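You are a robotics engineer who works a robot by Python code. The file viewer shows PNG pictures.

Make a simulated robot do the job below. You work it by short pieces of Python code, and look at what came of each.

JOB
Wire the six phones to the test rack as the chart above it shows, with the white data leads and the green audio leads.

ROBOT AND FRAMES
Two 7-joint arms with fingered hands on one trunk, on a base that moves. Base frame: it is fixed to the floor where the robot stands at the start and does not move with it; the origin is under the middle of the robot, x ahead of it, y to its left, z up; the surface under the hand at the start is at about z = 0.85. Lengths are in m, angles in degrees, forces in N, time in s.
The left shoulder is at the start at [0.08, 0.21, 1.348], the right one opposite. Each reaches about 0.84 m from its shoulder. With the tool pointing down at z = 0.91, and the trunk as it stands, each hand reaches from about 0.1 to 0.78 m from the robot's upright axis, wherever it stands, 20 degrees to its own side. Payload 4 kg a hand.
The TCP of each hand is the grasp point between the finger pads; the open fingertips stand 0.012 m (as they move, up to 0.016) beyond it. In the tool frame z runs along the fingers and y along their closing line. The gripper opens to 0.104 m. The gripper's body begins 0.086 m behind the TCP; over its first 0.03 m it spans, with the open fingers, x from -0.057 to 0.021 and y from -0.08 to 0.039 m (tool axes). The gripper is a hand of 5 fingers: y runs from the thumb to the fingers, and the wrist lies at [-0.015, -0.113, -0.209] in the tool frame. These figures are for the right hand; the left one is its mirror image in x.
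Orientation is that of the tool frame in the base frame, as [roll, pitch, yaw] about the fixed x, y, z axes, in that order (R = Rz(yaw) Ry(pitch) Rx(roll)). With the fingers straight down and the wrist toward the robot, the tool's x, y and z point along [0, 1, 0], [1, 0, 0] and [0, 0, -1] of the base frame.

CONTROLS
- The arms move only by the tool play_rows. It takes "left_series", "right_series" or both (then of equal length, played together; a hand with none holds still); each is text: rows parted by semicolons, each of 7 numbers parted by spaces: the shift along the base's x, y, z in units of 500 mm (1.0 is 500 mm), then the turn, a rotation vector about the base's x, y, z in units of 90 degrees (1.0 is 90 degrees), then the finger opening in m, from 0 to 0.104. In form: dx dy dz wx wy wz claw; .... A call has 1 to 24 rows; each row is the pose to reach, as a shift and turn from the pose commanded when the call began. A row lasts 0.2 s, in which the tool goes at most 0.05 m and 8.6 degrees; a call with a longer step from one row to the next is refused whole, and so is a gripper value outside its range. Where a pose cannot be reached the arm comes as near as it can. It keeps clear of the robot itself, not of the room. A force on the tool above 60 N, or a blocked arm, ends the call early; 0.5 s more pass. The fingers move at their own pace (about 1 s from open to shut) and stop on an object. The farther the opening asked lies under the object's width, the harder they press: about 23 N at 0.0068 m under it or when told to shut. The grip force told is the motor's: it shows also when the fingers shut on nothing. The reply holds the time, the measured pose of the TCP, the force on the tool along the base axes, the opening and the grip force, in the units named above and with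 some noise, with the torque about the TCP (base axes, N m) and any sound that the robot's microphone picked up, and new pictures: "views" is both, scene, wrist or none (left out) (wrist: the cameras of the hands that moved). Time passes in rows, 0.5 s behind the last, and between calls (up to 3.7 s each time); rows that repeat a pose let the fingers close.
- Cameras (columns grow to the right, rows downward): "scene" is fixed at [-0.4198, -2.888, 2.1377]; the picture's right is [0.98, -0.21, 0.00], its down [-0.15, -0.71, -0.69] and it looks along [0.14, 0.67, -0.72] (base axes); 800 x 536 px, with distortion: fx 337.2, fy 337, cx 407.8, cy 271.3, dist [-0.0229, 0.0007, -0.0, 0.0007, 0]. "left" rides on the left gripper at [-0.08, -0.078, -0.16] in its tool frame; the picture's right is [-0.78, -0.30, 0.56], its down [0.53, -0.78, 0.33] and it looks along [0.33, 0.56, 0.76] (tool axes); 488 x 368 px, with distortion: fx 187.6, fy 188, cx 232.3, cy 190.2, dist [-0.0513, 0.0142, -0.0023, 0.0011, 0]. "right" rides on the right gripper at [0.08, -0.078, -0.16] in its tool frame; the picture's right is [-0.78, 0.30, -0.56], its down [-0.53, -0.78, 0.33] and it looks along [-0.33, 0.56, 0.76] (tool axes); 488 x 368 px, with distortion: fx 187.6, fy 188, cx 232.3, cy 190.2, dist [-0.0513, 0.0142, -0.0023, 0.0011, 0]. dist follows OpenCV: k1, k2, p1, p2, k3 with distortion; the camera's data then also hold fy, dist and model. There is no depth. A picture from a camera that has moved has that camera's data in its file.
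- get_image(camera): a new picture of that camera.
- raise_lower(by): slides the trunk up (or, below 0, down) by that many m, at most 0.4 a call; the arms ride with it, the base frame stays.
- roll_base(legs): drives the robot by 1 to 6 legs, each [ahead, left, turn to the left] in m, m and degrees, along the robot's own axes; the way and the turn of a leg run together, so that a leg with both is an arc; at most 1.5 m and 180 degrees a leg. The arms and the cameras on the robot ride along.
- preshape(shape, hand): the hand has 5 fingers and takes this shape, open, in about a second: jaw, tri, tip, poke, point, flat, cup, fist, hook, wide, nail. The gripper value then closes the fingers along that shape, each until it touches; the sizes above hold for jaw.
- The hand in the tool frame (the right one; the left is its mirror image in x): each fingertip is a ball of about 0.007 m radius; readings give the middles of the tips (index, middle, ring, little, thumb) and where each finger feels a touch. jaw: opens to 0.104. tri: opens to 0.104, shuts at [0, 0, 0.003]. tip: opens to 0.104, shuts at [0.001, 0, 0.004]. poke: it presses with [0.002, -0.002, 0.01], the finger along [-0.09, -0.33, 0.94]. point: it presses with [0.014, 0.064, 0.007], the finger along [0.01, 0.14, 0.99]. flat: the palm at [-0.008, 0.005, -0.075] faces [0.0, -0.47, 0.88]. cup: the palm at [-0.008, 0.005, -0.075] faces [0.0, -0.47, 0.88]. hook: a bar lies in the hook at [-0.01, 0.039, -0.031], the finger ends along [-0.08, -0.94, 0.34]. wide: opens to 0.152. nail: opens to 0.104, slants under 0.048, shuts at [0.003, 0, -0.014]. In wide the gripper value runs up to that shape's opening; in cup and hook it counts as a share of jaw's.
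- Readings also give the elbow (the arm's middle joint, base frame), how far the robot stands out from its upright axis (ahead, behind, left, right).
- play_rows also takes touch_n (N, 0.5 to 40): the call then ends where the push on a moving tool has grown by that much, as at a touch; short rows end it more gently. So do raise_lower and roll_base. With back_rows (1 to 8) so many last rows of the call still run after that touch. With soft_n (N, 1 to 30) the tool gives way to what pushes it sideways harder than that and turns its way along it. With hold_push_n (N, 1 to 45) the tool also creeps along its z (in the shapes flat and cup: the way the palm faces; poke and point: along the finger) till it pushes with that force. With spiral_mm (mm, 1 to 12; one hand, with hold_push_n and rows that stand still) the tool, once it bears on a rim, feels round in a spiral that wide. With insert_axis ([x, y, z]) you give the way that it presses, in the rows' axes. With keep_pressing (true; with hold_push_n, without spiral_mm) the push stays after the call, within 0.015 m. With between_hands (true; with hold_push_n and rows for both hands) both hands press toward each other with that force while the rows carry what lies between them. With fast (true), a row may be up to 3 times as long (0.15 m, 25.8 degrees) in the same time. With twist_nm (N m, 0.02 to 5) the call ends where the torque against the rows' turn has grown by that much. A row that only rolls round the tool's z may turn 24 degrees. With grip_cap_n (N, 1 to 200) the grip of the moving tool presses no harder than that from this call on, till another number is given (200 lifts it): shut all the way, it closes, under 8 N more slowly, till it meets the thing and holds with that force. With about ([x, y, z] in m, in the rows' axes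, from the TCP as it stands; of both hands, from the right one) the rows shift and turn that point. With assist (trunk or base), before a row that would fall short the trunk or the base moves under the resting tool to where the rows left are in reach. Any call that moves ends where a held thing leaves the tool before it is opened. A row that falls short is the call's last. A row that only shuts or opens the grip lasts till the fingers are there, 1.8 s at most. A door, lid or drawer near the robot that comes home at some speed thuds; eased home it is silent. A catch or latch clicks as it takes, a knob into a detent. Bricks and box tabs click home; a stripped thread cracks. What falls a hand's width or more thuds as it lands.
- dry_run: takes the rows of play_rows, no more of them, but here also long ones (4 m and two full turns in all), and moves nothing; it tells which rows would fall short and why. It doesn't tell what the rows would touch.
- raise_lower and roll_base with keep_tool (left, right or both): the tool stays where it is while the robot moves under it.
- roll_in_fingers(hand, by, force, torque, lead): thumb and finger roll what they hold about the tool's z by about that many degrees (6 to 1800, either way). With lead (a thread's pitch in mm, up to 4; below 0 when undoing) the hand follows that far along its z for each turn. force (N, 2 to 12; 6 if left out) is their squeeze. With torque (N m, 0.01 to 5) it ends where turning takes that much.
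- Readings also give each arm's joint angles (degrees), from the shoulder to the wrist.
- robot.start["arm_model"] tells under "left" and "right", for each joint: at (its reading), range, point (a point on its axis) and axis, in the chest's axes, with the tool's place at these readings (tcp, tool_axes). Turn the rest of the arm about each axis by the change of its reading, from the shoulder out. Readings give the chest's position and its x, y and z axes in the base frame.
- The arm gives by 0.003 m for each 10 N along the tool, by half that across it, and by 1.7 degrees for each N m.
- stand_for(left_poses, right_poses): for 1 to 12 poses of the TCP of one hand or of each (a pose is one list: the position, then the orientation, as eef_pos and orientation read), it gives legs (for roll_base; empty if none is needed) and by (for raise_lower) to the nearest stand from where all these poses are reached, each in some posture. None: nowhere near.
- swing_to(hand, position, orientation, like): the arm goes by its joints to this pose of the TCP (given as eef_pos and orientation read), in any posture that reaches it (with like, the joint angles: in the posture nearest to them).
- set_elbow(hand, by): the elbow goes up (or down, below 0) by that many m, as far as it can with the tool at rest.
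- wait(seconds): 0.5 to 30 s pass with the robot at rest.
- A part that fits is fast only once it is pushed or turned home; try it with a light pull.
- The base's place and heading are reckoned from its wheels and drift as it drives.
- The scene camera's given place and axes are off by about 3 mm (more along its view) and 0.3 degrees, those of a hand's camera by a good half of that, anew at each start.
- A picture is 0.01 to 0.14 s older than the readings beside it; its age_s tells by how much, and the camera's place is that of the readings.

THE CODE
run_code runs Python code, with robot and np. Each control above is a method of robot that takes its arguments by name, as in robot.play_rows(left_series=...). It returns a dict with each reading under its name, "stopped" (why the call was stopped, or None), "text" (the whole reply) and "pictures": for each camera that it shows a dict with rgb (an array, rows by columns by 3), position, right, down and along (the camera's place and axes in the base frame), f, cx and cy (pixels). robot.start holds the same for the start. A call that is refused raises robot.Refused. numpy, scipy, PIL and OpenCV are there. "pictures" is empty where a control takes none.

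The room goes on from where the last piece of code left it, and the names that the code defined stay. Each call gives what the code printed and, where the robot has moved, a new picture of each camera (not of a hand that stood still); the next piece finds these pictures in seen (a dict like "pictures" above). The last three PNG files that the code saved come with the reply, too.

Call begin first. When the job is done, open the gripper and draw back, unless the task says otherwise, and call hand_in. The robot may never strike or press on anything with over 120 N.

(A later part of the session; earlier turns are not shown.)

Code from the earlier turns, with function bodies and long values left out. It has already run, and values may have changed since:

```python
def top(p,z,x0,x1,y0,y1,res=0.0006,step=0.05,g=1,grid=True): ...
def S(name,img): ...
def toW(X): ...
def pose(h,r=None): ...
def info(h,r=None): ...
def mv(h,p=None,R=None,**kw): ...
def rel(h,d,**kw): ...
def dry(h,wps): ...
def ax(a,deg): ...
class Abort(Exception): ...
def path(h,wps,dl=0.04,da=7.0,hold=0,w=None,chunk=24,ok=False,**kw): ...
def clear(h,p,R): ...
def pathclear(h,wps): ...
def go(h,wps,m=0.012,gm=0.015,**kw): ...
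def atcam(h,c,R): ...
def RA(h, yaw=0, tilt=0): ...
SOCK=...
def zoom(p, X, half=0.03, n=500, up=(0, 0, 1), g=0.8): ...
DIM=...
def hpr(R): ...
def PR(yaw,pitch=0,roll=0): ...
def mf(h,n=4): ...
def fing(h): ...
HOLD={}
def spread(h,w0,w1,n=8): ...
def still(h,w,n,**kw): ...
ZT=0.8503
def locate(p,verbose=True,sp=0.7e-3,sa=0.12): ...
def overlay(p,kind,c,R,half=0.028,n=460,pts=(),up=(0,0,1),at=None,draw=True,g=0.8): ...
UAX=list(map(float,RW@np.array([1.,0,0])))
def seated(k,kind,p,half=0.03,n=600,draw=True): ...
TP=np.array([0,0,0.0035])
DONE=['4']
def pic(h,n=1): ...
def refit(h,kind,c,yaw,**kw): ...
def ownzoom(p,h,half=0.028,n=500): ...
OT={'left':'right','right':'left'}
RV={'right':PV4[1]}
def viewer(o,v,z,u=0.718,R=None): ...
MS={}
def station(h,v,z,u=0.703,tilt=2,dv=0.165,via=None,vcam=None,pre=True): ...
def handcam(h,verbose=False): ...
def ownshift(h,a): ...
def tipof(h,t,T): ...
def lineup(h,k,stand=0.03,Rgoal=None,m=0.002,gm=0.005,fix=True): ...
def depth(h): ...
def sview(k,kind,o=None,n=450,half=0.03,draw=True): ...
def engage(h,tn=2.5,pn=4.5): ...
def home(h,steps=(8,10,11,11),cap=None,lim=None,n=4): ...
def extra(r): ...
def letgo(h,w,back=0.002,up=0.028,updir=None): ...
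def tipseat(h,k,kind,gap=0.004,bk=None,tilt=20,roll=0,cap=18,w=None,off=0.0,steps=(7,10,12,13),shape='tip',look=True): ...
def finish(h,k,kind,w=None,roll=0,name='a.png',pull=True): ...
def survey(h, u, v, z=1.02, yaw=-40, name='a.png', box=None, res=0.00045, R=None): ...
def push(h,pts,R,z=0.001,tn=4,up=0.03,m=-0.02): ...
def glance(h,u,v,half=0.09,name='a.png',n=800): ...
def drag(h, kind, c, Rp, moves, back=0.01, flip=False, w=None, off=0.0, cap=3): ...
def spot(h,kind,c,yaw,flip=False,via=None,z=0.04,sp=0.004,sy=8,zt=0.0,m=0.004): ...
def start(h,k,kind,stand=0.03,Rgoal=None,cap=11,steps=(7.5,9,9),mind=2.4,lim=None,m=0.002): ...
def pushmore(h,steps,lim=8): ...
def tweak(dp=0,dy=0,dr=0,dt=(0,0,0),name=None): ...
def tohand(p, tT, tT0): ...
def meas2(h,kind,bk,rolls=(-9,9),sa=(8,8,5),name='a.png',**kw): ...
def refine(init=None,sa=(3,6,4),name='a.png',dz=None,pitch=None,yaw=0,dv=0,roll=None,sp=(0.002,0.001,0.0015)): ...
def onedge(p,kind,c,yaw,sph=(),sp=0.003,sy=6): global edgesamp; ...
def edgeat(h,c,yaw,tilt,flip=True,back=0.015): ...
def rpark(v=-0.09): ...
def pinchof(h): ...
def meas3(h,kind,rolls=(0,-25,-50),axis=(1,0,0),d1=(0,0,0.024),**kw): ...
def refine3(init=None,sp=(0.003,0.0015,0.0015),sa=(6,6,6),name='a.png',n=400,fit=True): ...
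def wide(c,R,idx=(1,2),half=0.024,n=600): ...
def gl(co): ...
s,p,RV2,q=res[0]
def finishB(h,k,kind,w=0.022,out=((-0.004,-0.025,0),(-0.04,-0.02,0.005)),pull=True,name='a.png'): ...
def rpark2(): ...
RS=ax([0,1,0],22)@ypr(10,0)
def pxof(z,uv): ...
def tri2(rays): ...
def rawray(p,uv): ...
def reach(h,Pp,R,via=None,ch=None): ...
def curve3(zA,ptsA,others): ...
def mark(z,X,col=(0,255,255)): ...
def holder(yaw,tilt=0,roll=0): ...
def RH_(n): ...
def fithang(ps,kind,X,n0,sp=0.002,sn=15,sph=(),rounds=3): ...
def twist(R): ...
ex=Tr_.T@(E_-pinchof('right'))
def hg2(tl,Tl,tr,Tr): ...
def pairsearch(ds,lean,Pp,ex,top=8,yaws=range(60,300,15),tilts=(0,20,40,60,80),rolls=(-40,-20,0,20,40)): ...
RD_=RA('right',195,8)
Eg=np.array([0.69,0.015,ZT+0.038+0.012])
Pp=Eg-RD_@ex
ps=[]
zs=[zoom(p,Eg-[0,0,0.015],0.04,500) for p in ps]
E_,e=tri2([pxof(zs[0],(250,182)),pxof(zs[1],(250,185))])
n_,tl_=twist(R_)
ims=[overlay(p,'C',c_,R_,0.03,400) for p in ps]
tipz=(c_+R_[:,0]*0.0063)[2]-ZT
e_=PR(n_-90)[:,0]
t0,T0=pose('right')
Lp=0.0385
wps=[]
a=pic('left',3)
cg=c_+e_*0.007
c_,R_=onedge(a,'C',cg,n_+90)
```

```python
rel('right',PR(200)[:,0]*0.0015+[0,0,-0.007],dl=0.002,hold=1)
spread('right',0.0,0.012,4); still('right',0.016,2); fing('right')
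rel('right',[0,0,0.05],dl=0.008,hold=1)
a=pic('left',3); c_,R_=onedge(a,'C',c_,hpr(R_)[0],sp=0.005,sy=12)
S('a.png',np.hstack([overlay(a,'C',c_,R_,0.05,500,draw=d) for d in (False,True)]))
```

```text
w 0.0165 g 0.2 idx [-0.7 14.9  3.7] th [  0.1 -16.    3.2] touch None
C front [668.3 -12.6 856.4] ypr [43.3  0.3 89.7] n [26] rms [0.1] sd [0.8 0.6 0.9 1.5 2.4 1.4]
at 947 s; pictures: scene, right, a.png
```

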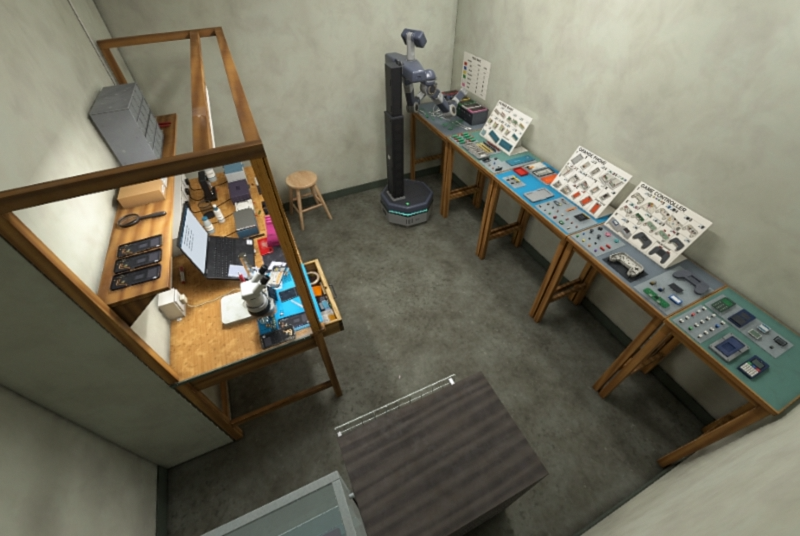

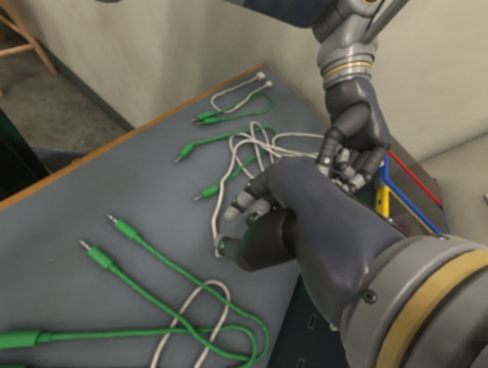

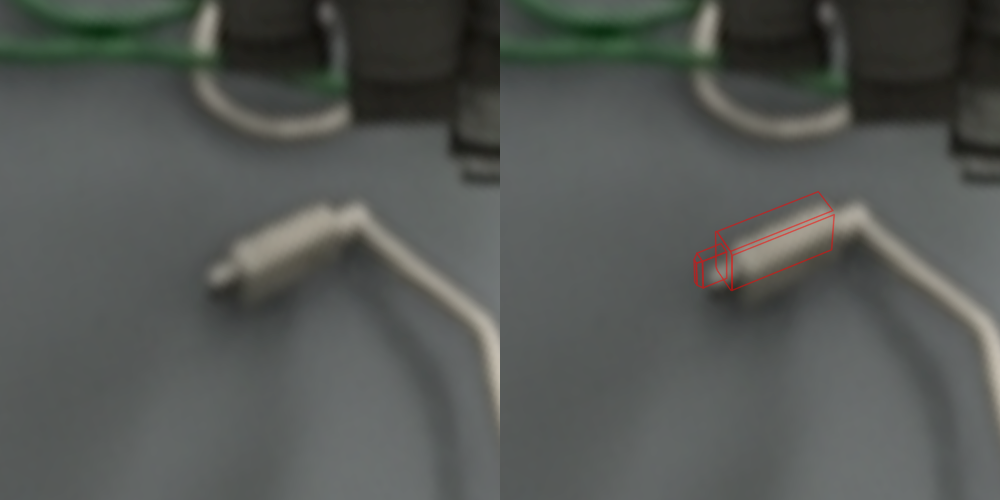

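```python
c_,R_=onedge(a,'C',c_+[-0.002,0.003,0],50,sp=0.002,sy=6); yaw=hpr(R_)[0]
p0,T0=pose('right')
wR=[(p0+[-0.02,-0.04,0.08],T0),([0.56,-0.22,1.06],RA('right',120,20)),([0.52,-0.28,1.08],RA('right',90,25))]
print(pathclear('right',wR),dry('right',wR)[:100])
t,R=edgeat('left',c_.copy(),yaw,51,back=0.016)
print(reach('left',t+[0,0,0.04],R,via=[([0.66,0.08,0.97],RA('left',-100,0))]),clear('left',t,R))
S('a.png',overlay(a,'C',c_,R_,0.04,500))
```

```text
C front [664.5 -10.  856.2] ypr [47.3  0.8 89. ] n [35] rms [0.12] sd [0.9 0.6 0.6 1.4 2.2 1.5] 
((np.float64(0.067), np.int64(0), 'table'), np.float64(0.094)) every row is in reach
right fingertips at the last pose, as now bent (base frame): [[0.583, -0.157, 
(array([-31.,  -1.,  -8., 102., -44., -58., -12.]), 45, 23, array([0.237, 0.122, 0.972])) (np.float64(0.001), np.int64(0), 'table')
at 947 s; pictures: scene, a.png
```

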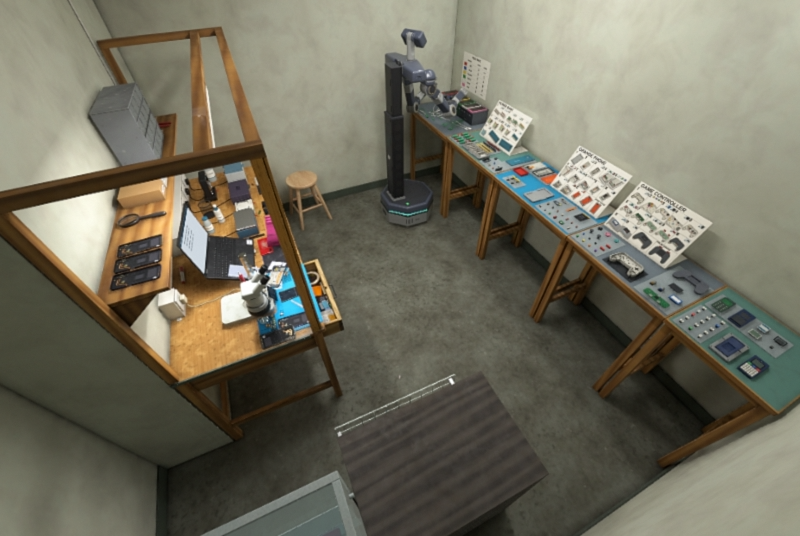

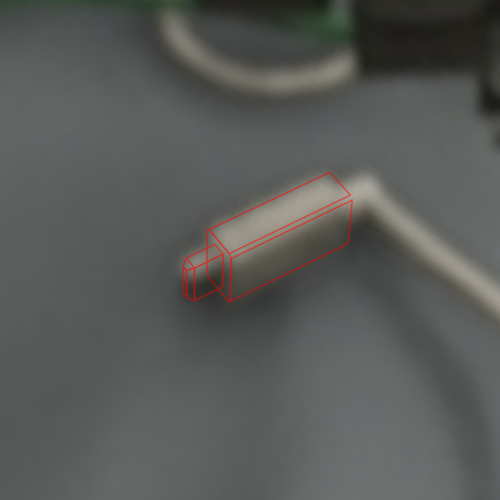

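```python
go('right',wR,m=0.01,gm=0.01,chunk=8)
RVIA=RA('left',-100,0)
go('left',[(np.array([0.66,0.06,0.96]),RVIA),(t+[0,0,0.07],R),(t+[0,0,0.028],R)],m=0.005,gm=0.01,dl=0.025,chunk=8,hold=2,w=0.02); info('left')
a2=pic('left',3); c=c_.copy(); Rp=R_.copy()
S('b.png',np.hstack([overlay(a2,'C',c,Rp,0.035,600,draw=d) for d in (False,True)]))
```

```text
left p [ 0.6518 -0.0231  0.8896] x [0.43 0.46 0.78] z [ 0.52  0.57 -0.63] F [0.4 0.6 0.1] T [-0.02  0.    0.  ] w 0.0202 g 0.1 
   q [-30.2, -1.4, -7.8, 99.3, -44.7, -55.5, -10.4] elb [0.234 0.124 0.971] stop None
at 959 s; pictures: scene, right, left, b.png
```

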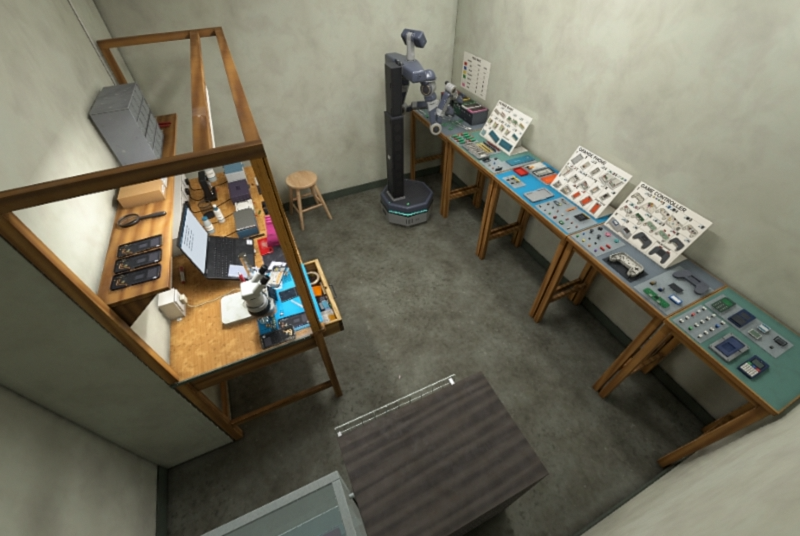

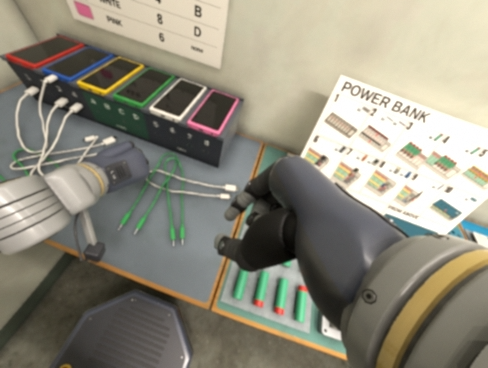

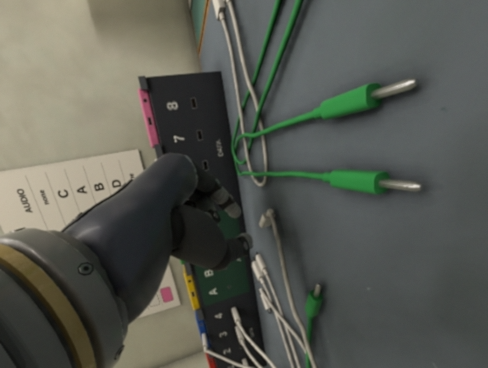

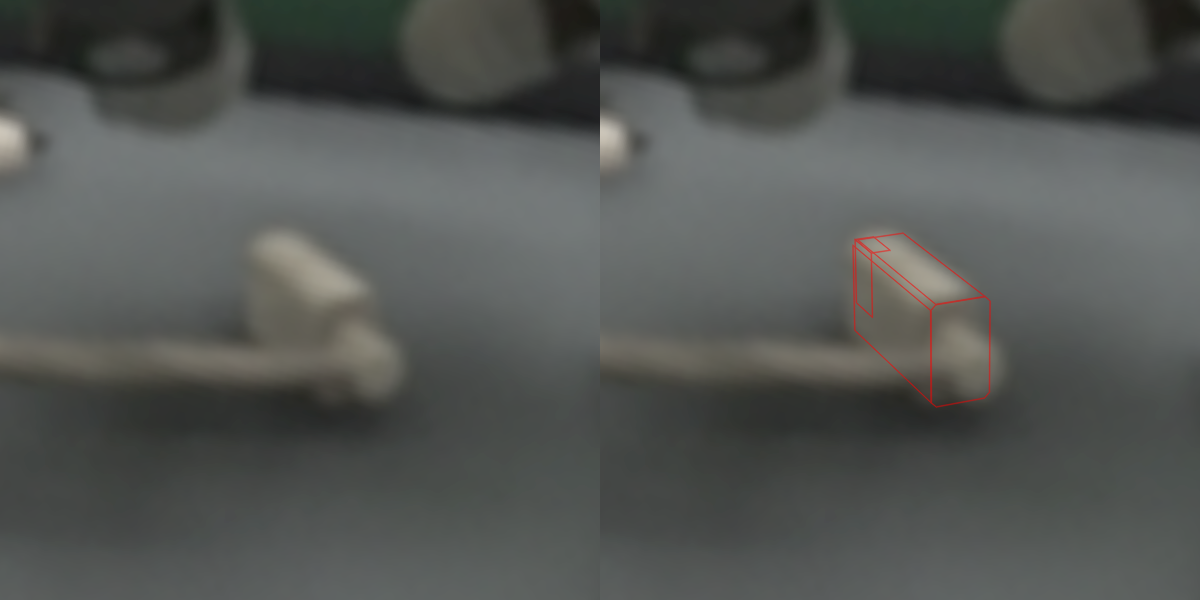

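```python
def edgepick(h,kind,c,Rp,lean,back=0.0145,w=0.017,off=0.0):
    yaw=hpr(Rp)[0]; t,R=edgeat(h,c.copy(),yaw,lean,back=back); t=t+R[:,1]*off
    mv(h,t+[0,0,0.016],R,dl=0.008,hold=2,w=w)
    r=mv(h,t+[0,0,-0.005],R,dl=0.0012,touch_n=2.5,ok=True)
    F=mf(h,3); p,T=pose(h); print('ball z',round(((p+T@TP)[2]-ZT)*1000,1),'dxy',((p-t)[:2]*1000).round(1),'F',F); fing(h)
    if (p+T@TP)[2]-ZT>0.0105: raise Abort('stopped high')
    rel(h,[0,0,0.0008],hold=2); a0=pic(h,2)
    still(h,0.0,2,grip_cap_n=4); still(h,0.0,2,grip_cap_n=9); still(h,0.0,2,grip_cap_n=15); fing(h)
    tG,TG=pose(h); HOLD[h]=(kind,TG.T@(c-tG),TG.T@Rp)
    rel(h,[0,0,0.02],dl=0.005,hold=2); fing(h); a1=pic(h,2); t1,T1=pose(h)
    S('b.png',np.hstack([overlay(a0,kind,c,Rp,0.025,500),overlay(a1,kind,t1+T1@HOLD[h][1],T1@HOLD[h][2],0.025,500)]))
    return R
h='left'; kind='C'; c=c+[-0.0006,0.0005,0]; yaw=hpr(Rp)[0]
R=edgepick(h,kind,c,Rp,51)
```

```text
STOPPED stopped in row 18 (left hand): the force on the tool changed by as much as was asked; the commanded pose now lies on the row's line, as far along as the tool got
ball z 7.8 dxy [ 1.2 -1.1] F [0.02 0.17 1.66]
  w 0.0159 g 0.0 idx [-0.9 14.3  3.6] th [ -0.3 -12.2   2.7] touch [[-0.004, 0.0155, 0.012], None, None, None, None]
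  w 0.0 g 15.3 idx [-0.8  6.8  5.1] th [ 2.4 -8.   2.5] touch [[-0.0006, 0.0045, 0.0052], None, None, None, [0.0004, -0.0033, 0.0043]]
  w 0.0 g 14.5 idx [-0.8  6.8  5.1] th [ 2.4 -8.   2.5] touch [[0.0002, 0.0028, 0.0051], None, None, None, [0.0004, -0.0029, 0.0038]]
at 971 s; pictures: scene, left, b.png
```

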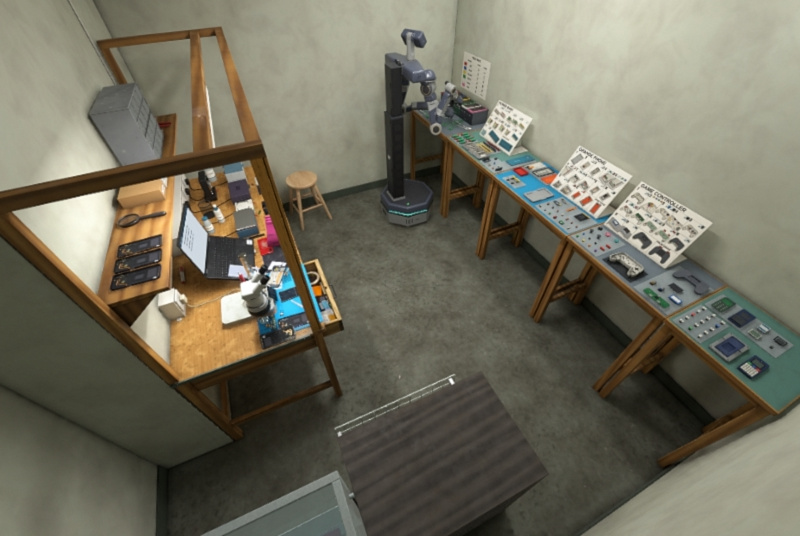

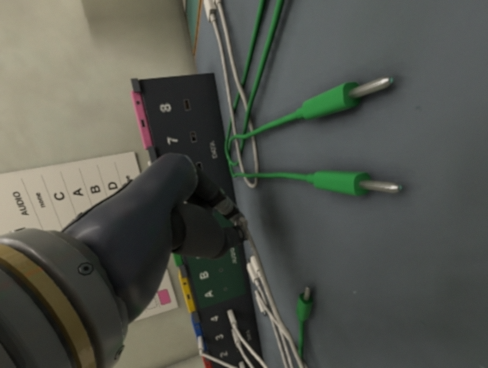

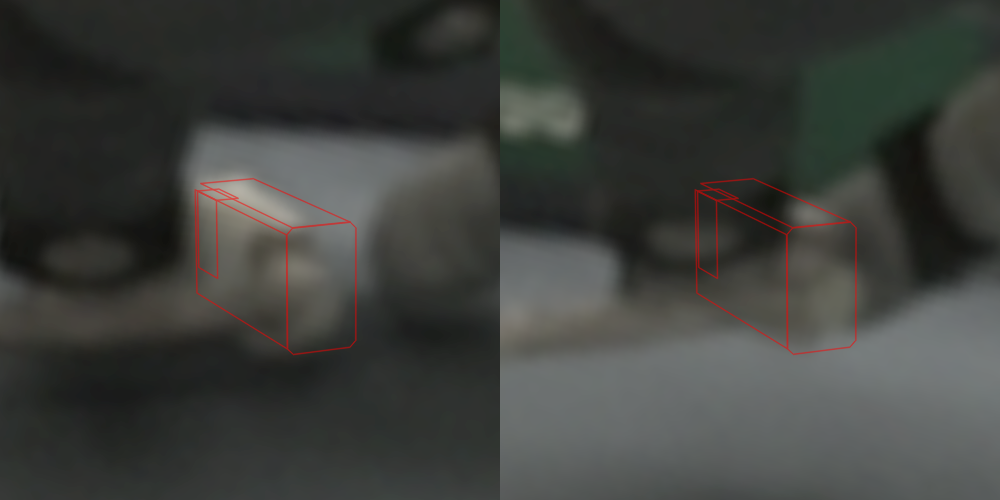

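```python
def stationB(h,R,yaw,v=0.15,z=0.965,u=0.685,dv=0.165,pre=None):
    R0=PR(yaw).T@R; Pp=np.array([u,v,z]); p0,T0=pose(h)
    go(h,[(p0+[0,0,0.06],T0),(Pp-R0@TP,R0)],m=0.004,gm=0.01,dl=0.02,da=5,chunk=8,hold=1); fing(h)
    p,Rr=viewer('right',min(v-dv,0.035),z-0.015,u=0.715)
    go('right',(pre or [])+[(p+[-0.02,-0.08,0.0],Rr),(p,Rr)],m=0.005,gm=0.008,chunk=8,hold=2); info('right')
    return R0
R0=stationB(h,R,yaw,pre=[([0.54,-0.12,1.04],RV['right'])])
c_,R_=meas3(h,kind); info(h); fing(h)
M=MS['m']; S('b.png',wide(c_,R_,(0,1,2),n=520))
```

```text
w 0.0 g 15.6 idx [-0.8  6.8  5.1] th [ 3.2 -7.6  3. ] touch [[0.0002, 0.0036, 0.0046], None, None, None, [0.0016, -0.0032, 0.0035]]
Traceback (most recent call last):
  File "code155", line 8, in <module>
    R0=stationB(h,R,yaw,pre=[([0.54,-0.12,1.04],RV['right'])])
  File "code155", line 6, in stationB
    go('right',(pre or [])+[(p+[-0.02,-0.08,0.0],Rr),(p,Rr)],m=0.005,gm=0.008,chunk=8,hold=2); info('right')
    ~~^^^^^^^^^^^^^^^^^^^^^^^^^^^^^^^^^^^^^^^^^^^^^^^^^^^^^^^^^^^^^^^^^^^^^^^^^^^^^^^^^^^^^^^
  File "code10", line 34, in go
    if c[0]<m or g<gm: raise Abort(f'clearance {c} handgap {g}')
                       ^^^^^^^^^^^^^^^^^^^^^^^^^^^^^^^^^^^^^^^^^
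Abort: clearance (np.float64(-0.002), np.int64(12), 'sign') handgap 0.013
at 975 s; pictures: scene, left
```

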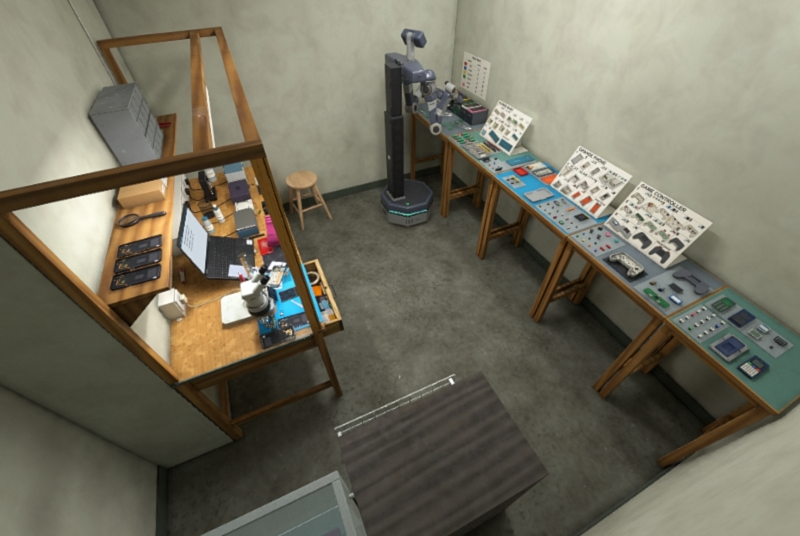

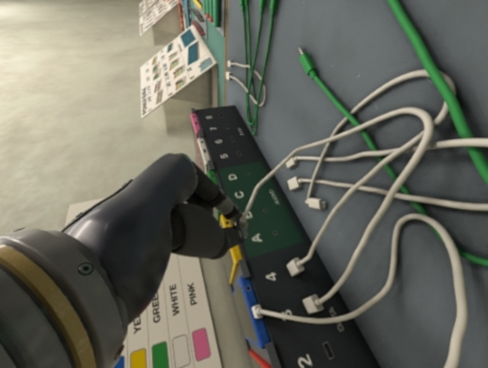

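```python
R0=PR(yaw).T@R
p,Rr=viewer('right',-0.015,0.95,u=0.715)
go('right',[([0.50,-0.10,1.05],RV['right']),(p+[-0.02,-0.08,0.0],Rr),(p,Rr)],m=0.005,gm=0.008,chunk=8,hold=2); info('right')
c_,R_=meas3(h,kind); info(h); fing(h)
M=MS['m']; S('b.png',wide(c_,R_,(0,1,2),n=520))
```

```text
right p [0.6141 0.1473 0.9668] x [0.99 0.13 0.05] z [-0.14  0.83  0.54] F [-0.1 -0.8 -0.1] T [-0.01  0.03  0.01] w 0.0165 g 0.0 
   q [-9.6, 38.1, -52.8, 43.2, 129.7, -53.8, 67.1] elb [ 0.428 -0.298  1.03 ] stop None
locate right 4 0 shift [-0.09  0.29 -0.51] rot [0.04 0.05 0.07] med 0.36
C tip [708.2 148.2 961.9] hpr [ -4.7   0.1 102.3] sd [0.1  0.09 0.17 1.33 0.74 0.34] noise [5.7, 10.6, 15.7] {}
  rel. to pinch (mm) [17.7 -2.9  0.6]
left p [0.681  0.1543 0.9668] x [0.63 0.6  0.5 ] z [ 0.78 -0.49 -0.4 ] F [1.2 0.  0.5] T [0.03 0.03 0.01] w 0.0 g 14.9 
   q [8.5, 17.9, 44.3, 71.0, 84.8, -101.8, -124.6] elb [0.336 0.106 0.981] stop None
  w 0.0 g 14.9 idx [-0.8  6.8  5.1] th [ 1.3 -7.6  3.7] touch [[-0.0012, 0.0022, 0.0051], None, None, None, [0.0008, -0.0032, 0.0028]]
at 989 s; pictures: scene, right, left, a.png, b.png
```

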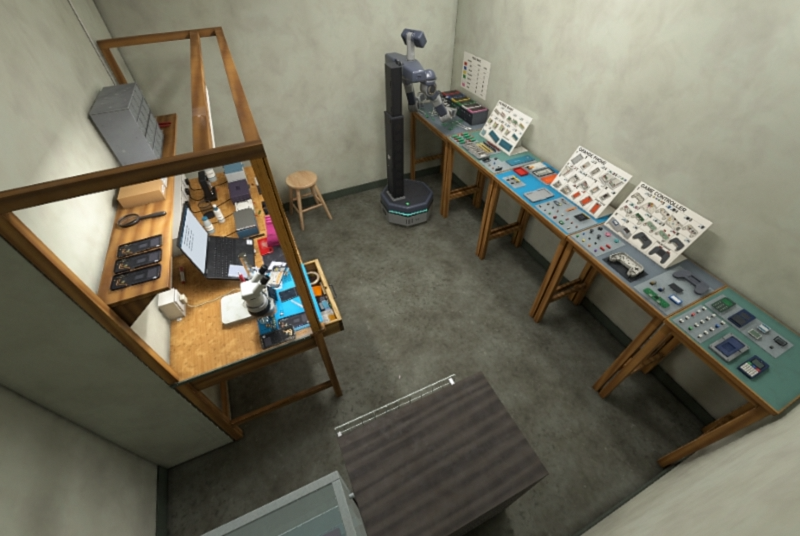

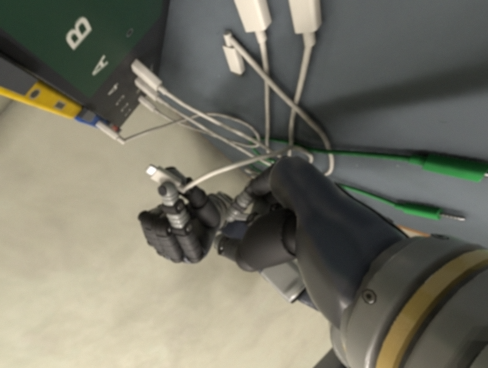

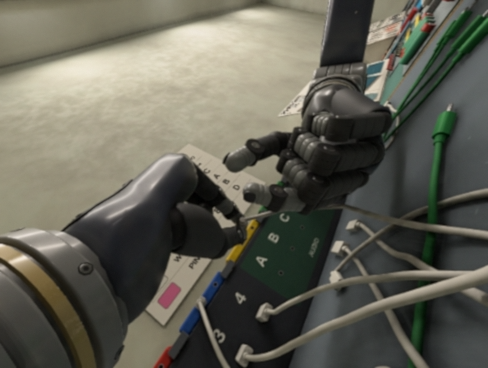

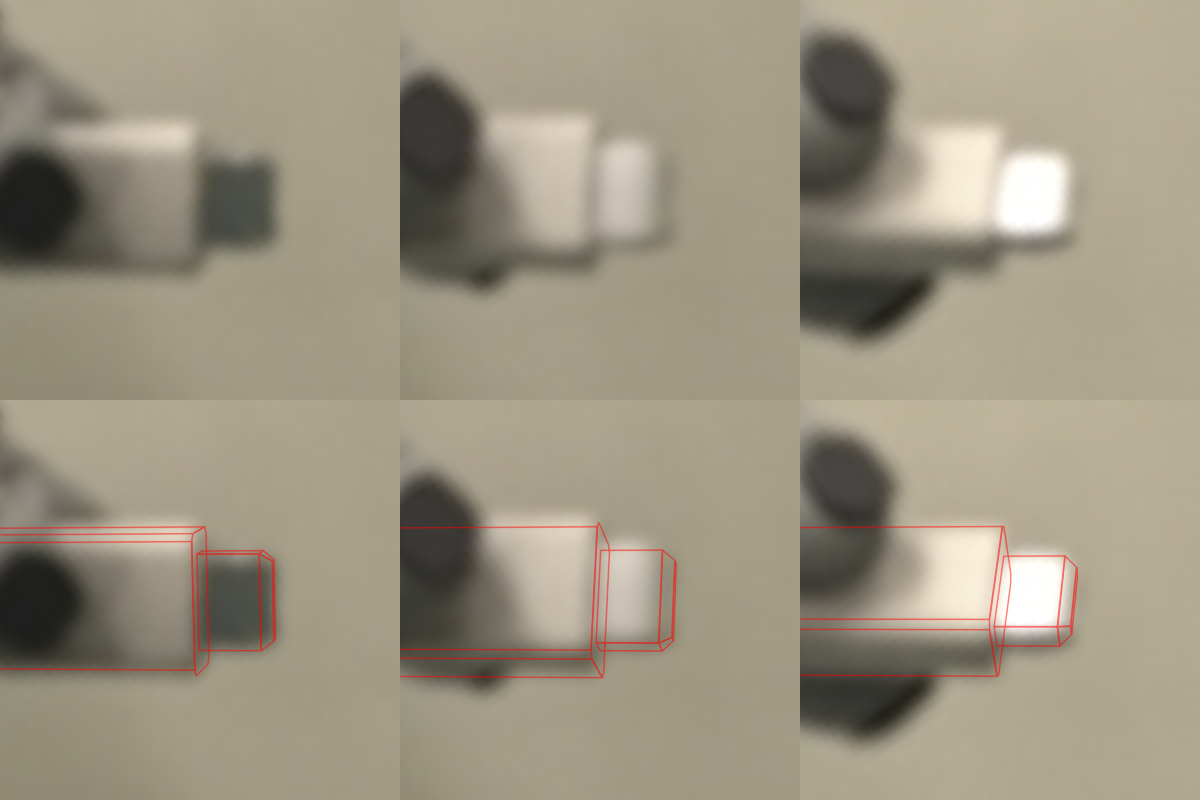

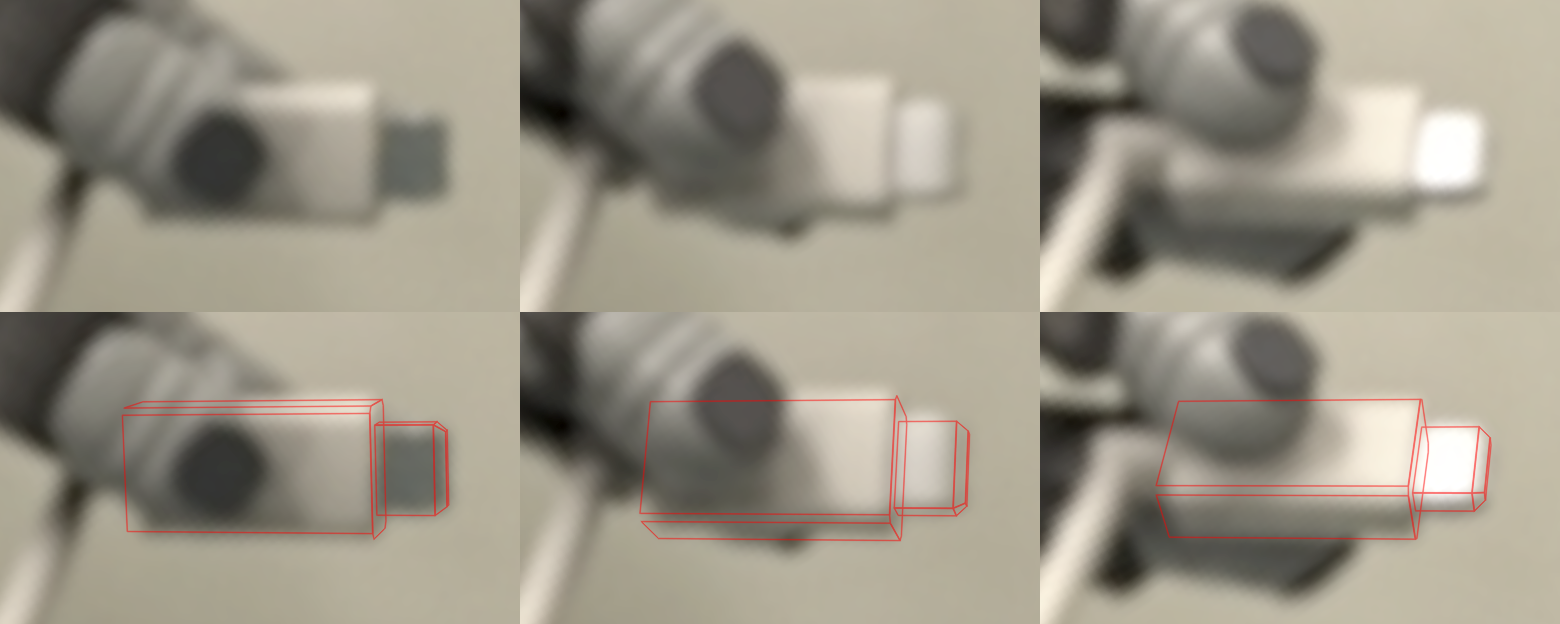

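```python
def toB(h,k,R0,cur=-50,stand=0.04,flip=True,vcam=None,m=0.004):
    kind,cl,Rl=HOLD[h]
    if flip and kind!='J': Rl=Rl@ax([1,0,0],180); HOLD[h]=(kind,cl,Rl)
    Pp=pinchof(h)
    if cur: go(h,[(Pp-ax([1,0,0],x)@R0@TP,ax([1,0,0],x)@R0) for x in np.linspace(cur,0,6)[1:]],m=0.003,gm=0.004,chunk=8)
    vcam=min(SOCK[k][1]-0.185,0.042) if vcam is None else vcam
    pv,_=atcam('right',[0.765,vcam,1.083],RV2); p0,T0=pose('right')
    w1=p0+[-0.01,-0.10,0.02]; w2=np.array([0.66,min(w1[1],pv[1]-0.06),1.15])
    go('right',[(w1,T0),(w2,RV2)],gm=0.004,chunk=8,m=0.005)
    Tg=PR(0.1)@Rl.T; tipl=cl+Rl[:,0]*DIM[kind]['l']; tg=SOCK[k]-[stand,0,0]-Tg@tipl
    Pg=tg+Tg@TP
    go(h,[(Pp+(Pg-Pp)*[0,x/80,x/80]-ax([1,0,0],x)@R0@TP,ax([1,0,0],x)@R0) for x in (20,40,60)]+[(tg,Tg)],m=m,gm=0.01,dl=0.015,da=5,chunk=8,hold=2); info(h); fing(h)
    go('right',[(pv,RV2)],gm=0.01,chunk=8,m=0.005,hold=2); MS['k']=k
def near(h,k,stand=0.008,name='a.png'):
    kind,cl,Rl=HOLD[h]
    a,t1,T1=handcam(h,True); tp,Rr=tipof(h,t1,T1); e=SOCK[k]-[stand,0,0]-tp
    rel(h,e,dl=0.005,hold=2,touch_n=3)
    a,t1,T1=handcam(h,True); tp,Rr=tipof(h,t1,T1); print('tip',((tp-SOCK[k])*1000).round(1),hpr(Rr),'F',mf(h,3)); MS['err']=SOCK[k]-tp
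    b=locate(pic(OT[h],3))
    S(name,np.hstack([overlay(b,kind,t1+T1@cl,T1@Rl,0.025,500,draw=d,g=0.7,pts=[SOCK[k]] if d else [],at=SOCK[k]-[0.012,0,0]) for d in (False,True)]+[overlay(a,kind,t1+T1@cl,T1@Rl,0.03,500,g=0.7,pts=[SOCK[k]])]))
k='Dred'; toB(h,k,R0); near(h,k)
```

```text
left p [0.7023 0.3184 0.9622] x [ 0.63 -0.74  0.22] z [ 0.77  0.63 -0.07] F [0.2 0.3 0.7] T [0.01 0.01 0.01] w 0.0 g 15.2 
   q [4.3, 8.1, 15.5, 101.8, -10.5, -60.2, -152.9] elb [0.279 0.107 0.974] stop None
  w 0.0 g 15.2 idx [-0.8  6.8  5.1] th [ 1.3 -7.6  3.7] touch [[-0.0002, 0.0028, 0.0053], None, None, None, [0.0006, -0.0035, 0.0036]]
locate left 0 0 shift [0. 0. 0.] rot [0. 0. 0.] med None
locate left 0 0 shift [0. 0. 0.] rot [0. 0. 0.] med None
tip [-7.5  1.3 -0.6] [ 0.2  0.  -0.2] F [ 0.08 -0.32  0.05]
locate right 0 25 shift [ 0.26 -0.2  -0.18] rot [ 0.03  0.04 -0.  ] med 0.31
at 1006 s; pictures: scene, right, left, a.png
```

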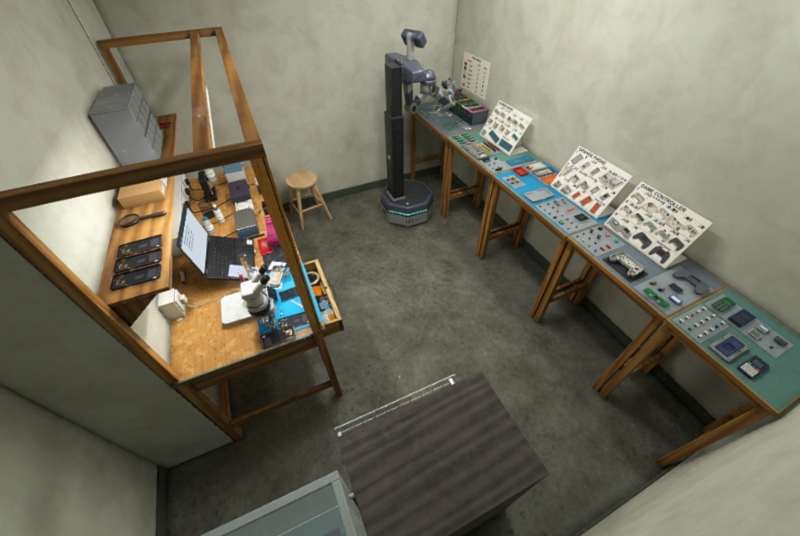

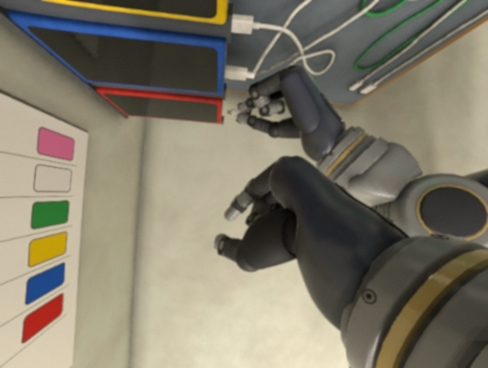

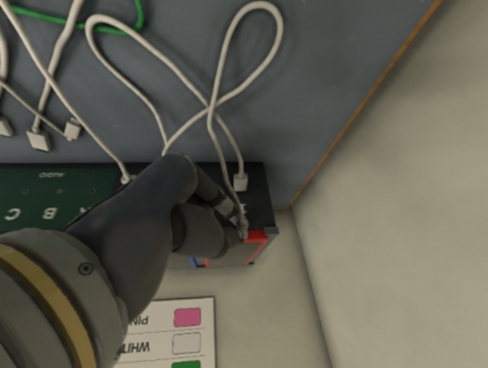

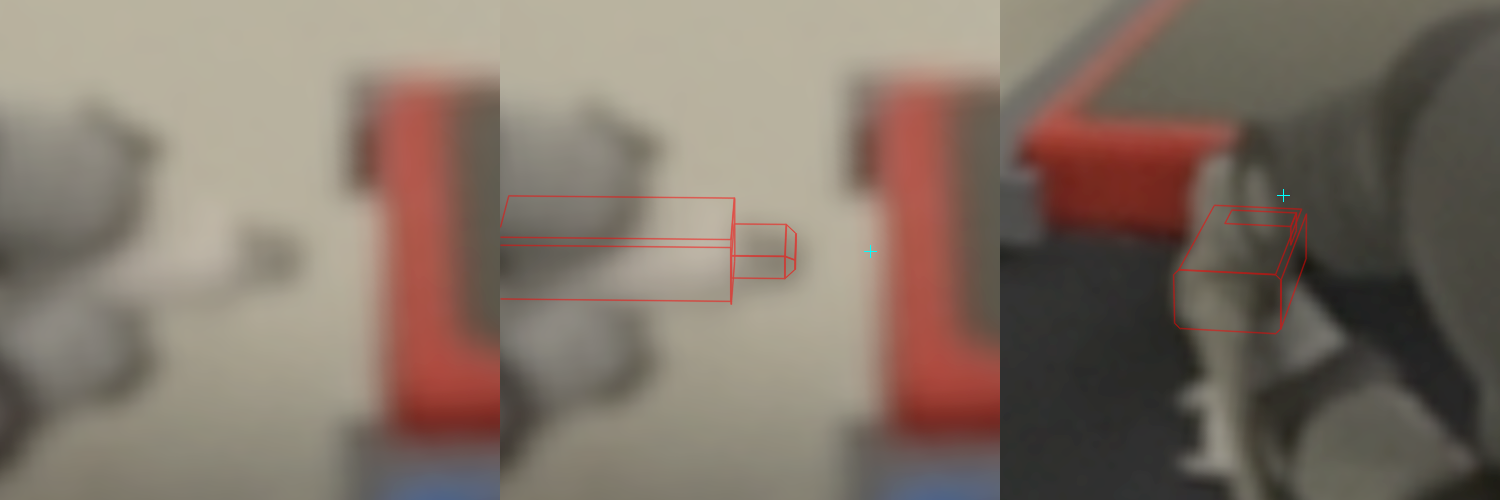

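```python
def engageB(h,k,d=(0,0),pn=4,go_=0.011,name='a.png',n=6):
    kind=HOLD[h][0]
    rel(h,[0.003,d[0],d[1]],dl=0.002,hold=2); print('before',depth(h).round(1))
    r=rel(h,[go_,0,0],dl=0.0008,touch_n=2.5,ok=True); print('touch',depth(h).round(1),extra(r))
    r=still(h,0.0,n,hold_push_n=pn,insert_axis=UAX); D=depth(h); print('push',D.round(1),toW(r[h+'_mean force']).round(1),extra(r)); fing(h)
    if name: showk(k,kind,name)
    return D
def showk(k,kind,name='a.png'):
    b=locate(pic(OT[h],3),False); S(name,np.hstack([seated(k,kind,b,0.025,500,d) for d in (False,True)]))
D=engageB(h,k,(-0.0011,0.0009))
if D[0]>1.2: ok=home(h,steps=(6,8),lim=9); showk(k,kind)
```

```text
before [-4.1 -1.6  0.7]
STOPPED stopped in row 11 (left hand): the force on the tool changed by as much as was asked; the commanded pose now lies on the row's line, as far along as the tool got
touch [ 1.2 -0.8  0.8] {}
push [ 1.7 -1.   0.6] [-2.9  0.1 -1.5] {}
  w 0.0 g 14.8 idx [-0.8  6.8  5.1] th [ 2.5 -8.4  3.2] touch [[-0.0005, 0.0043, 0.0043], None, None, None, [0.0015, -0.0026, 0.0035]]
6 None [ 2.9 -0.1  0.1] [-4.3 -0.2 -1.5] {}
8 None [ 3.7 -1.7  0.3] [-6.1 -0.6 -1.2] {}
  w 0.0 g 14.8 idx [-0.8  6.8  5.1] th [ 1.5 -8.4  2.5] touch [[-0.0004, 0.0026, 0.0049], None, None, None, [0.0009, -0.003, 0.004]]
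at 1013 s; pictures: scene, left, a.png
```

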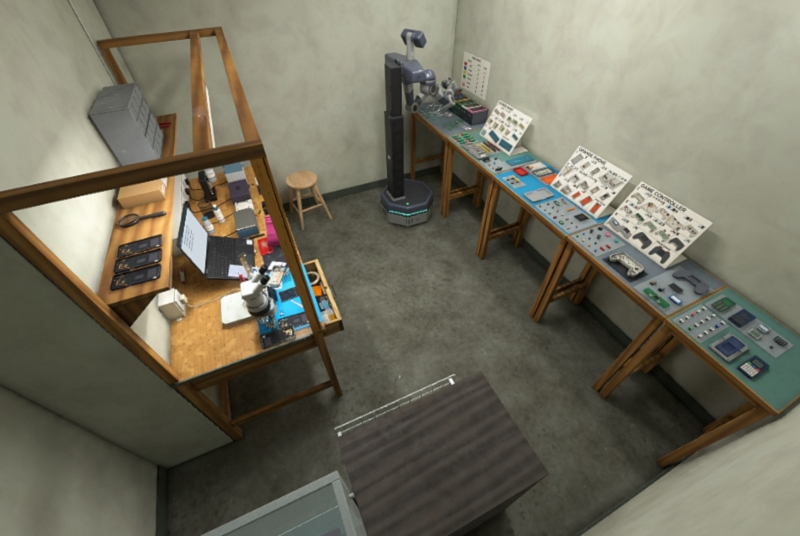

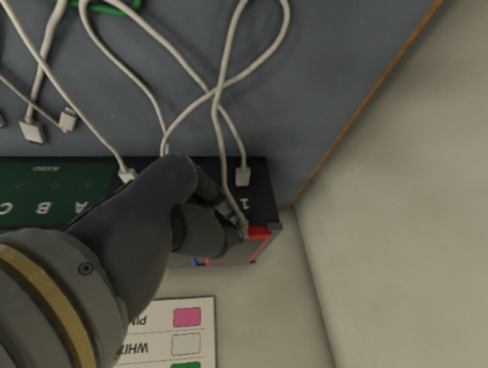

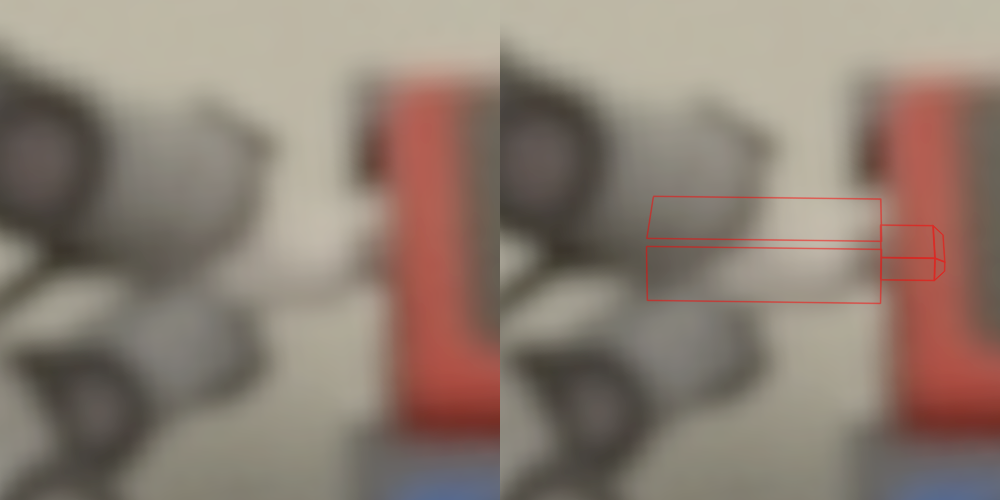

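```python
ok=home(h,steps=(10,11,12,13,14),lim=9.5)
if ok:
    finishB(h,k,kind,out=((-0.016,-0.016,0),(-0.04,-0.012,0.005))); DONE.append(k); print(DONE)
else: showk(k,kind)
```

```text
10 None [ 4.6 -0.5  1. ] [-7.9 -0.5 -1.4] {}
11 None [ 7.7 -0.7  0. ] [-8.5 -0.7 -1.2] {'heard': 'snap'}
  w 0.0 g 14.5 idx [-0.8  6.8  5.1] th [ 2.7 -8.5  3.1] touch [[0.0002, 0.0028, 0.0058], None, None, None, [0.0011, -0.0045, 0.0039]]
pull [-2.1 -1.1  0.1] [ 1.6  1.1 -1.3] {}
{}
  w 0.0212 g 0.1 idx [-0.1 18.8  4. ] th [  1.1 -19.1   2.6] touch None
['4', '3', '1', 'Dblue', 'Dred']
at 1021 s; pictures: scene, left, a.png
```

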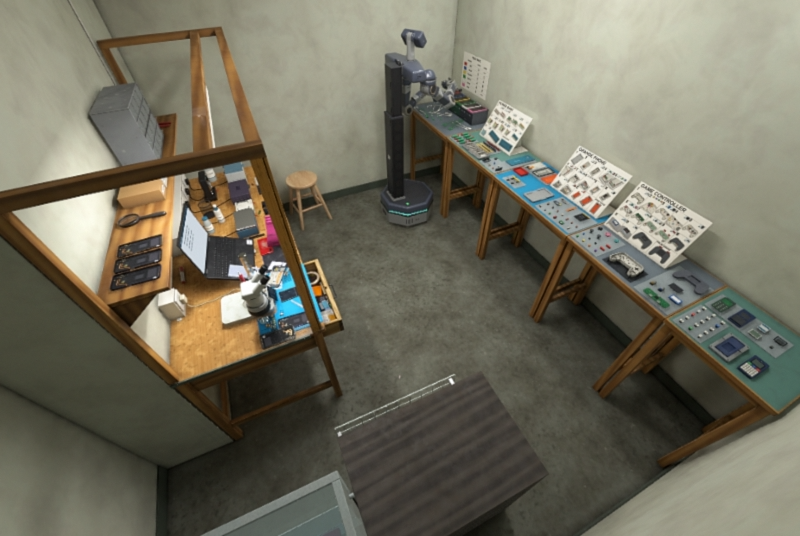

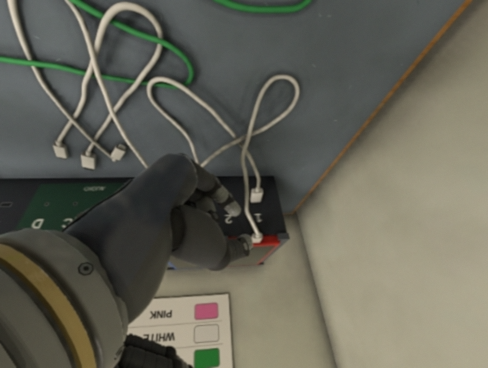

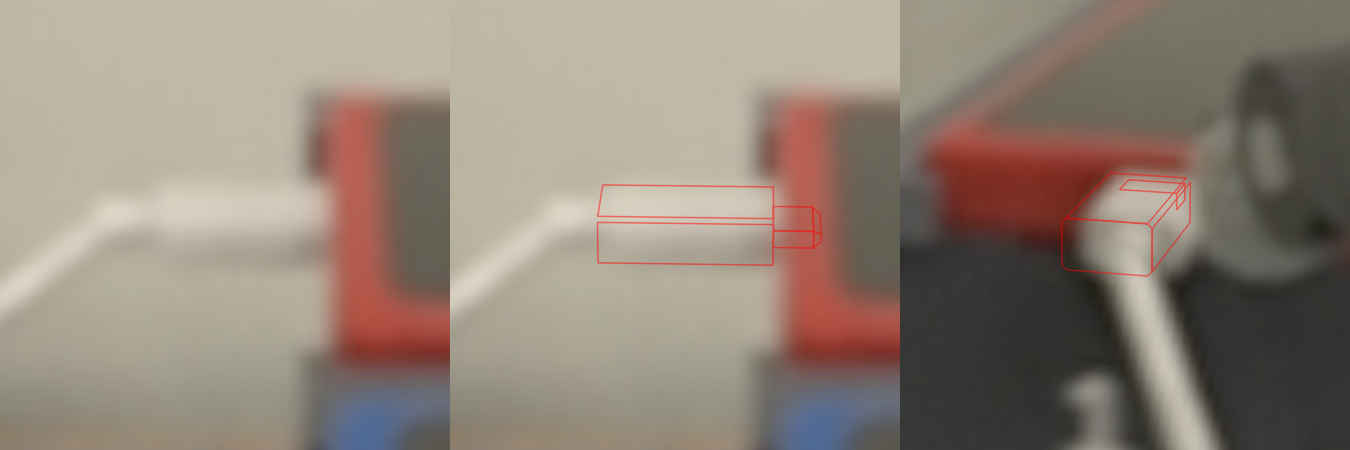

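```python
def rpark2(v=-0.10):
    p0,T0=pose('right')
    go('right',[([0.70,min(p0[1]-0.08,0.05),1.17],T0),([0.50,v,1.12],RV['right'])],m=0.004,gm=0.012,chunk=8)
def unB(h,R0,to=None):
    p0,T0=pose(h); v=min(max(p0[1],0.0),0.24)
    wps=[(p0+[-0.04,0,0.04],T0),([0.66,v,1.02],ax([1,0,0],45)@R0),([0.66,v,1.02],R0)]+(to or [])
    go(h,wps,m=0.004,gm=0.01,chunk=6,hold=1)
def surv(h,u,v,z=1.16,box=None,name='a.png',res=0.00045):
    ps_,Rs=atcam(h,[u,v,z],RS)
    go(h,[(ps_,Rs)],m=0.004,gm=0.01,chunk=6,hold=2); a=pic(h,2); MS['sv']=a
    S(name,top(a,ZT+0.005,*(box or (0.44,0.78,v-0.25,min(v+0.27,0.48))),res,0.02,g=0.8,grid=False)); return a
rpark2(-0.12); unB(h,R0); a=surv(h,0.60,0.12)
```

```text
at 1035 s; pictures: scene, right, left, a.png
```

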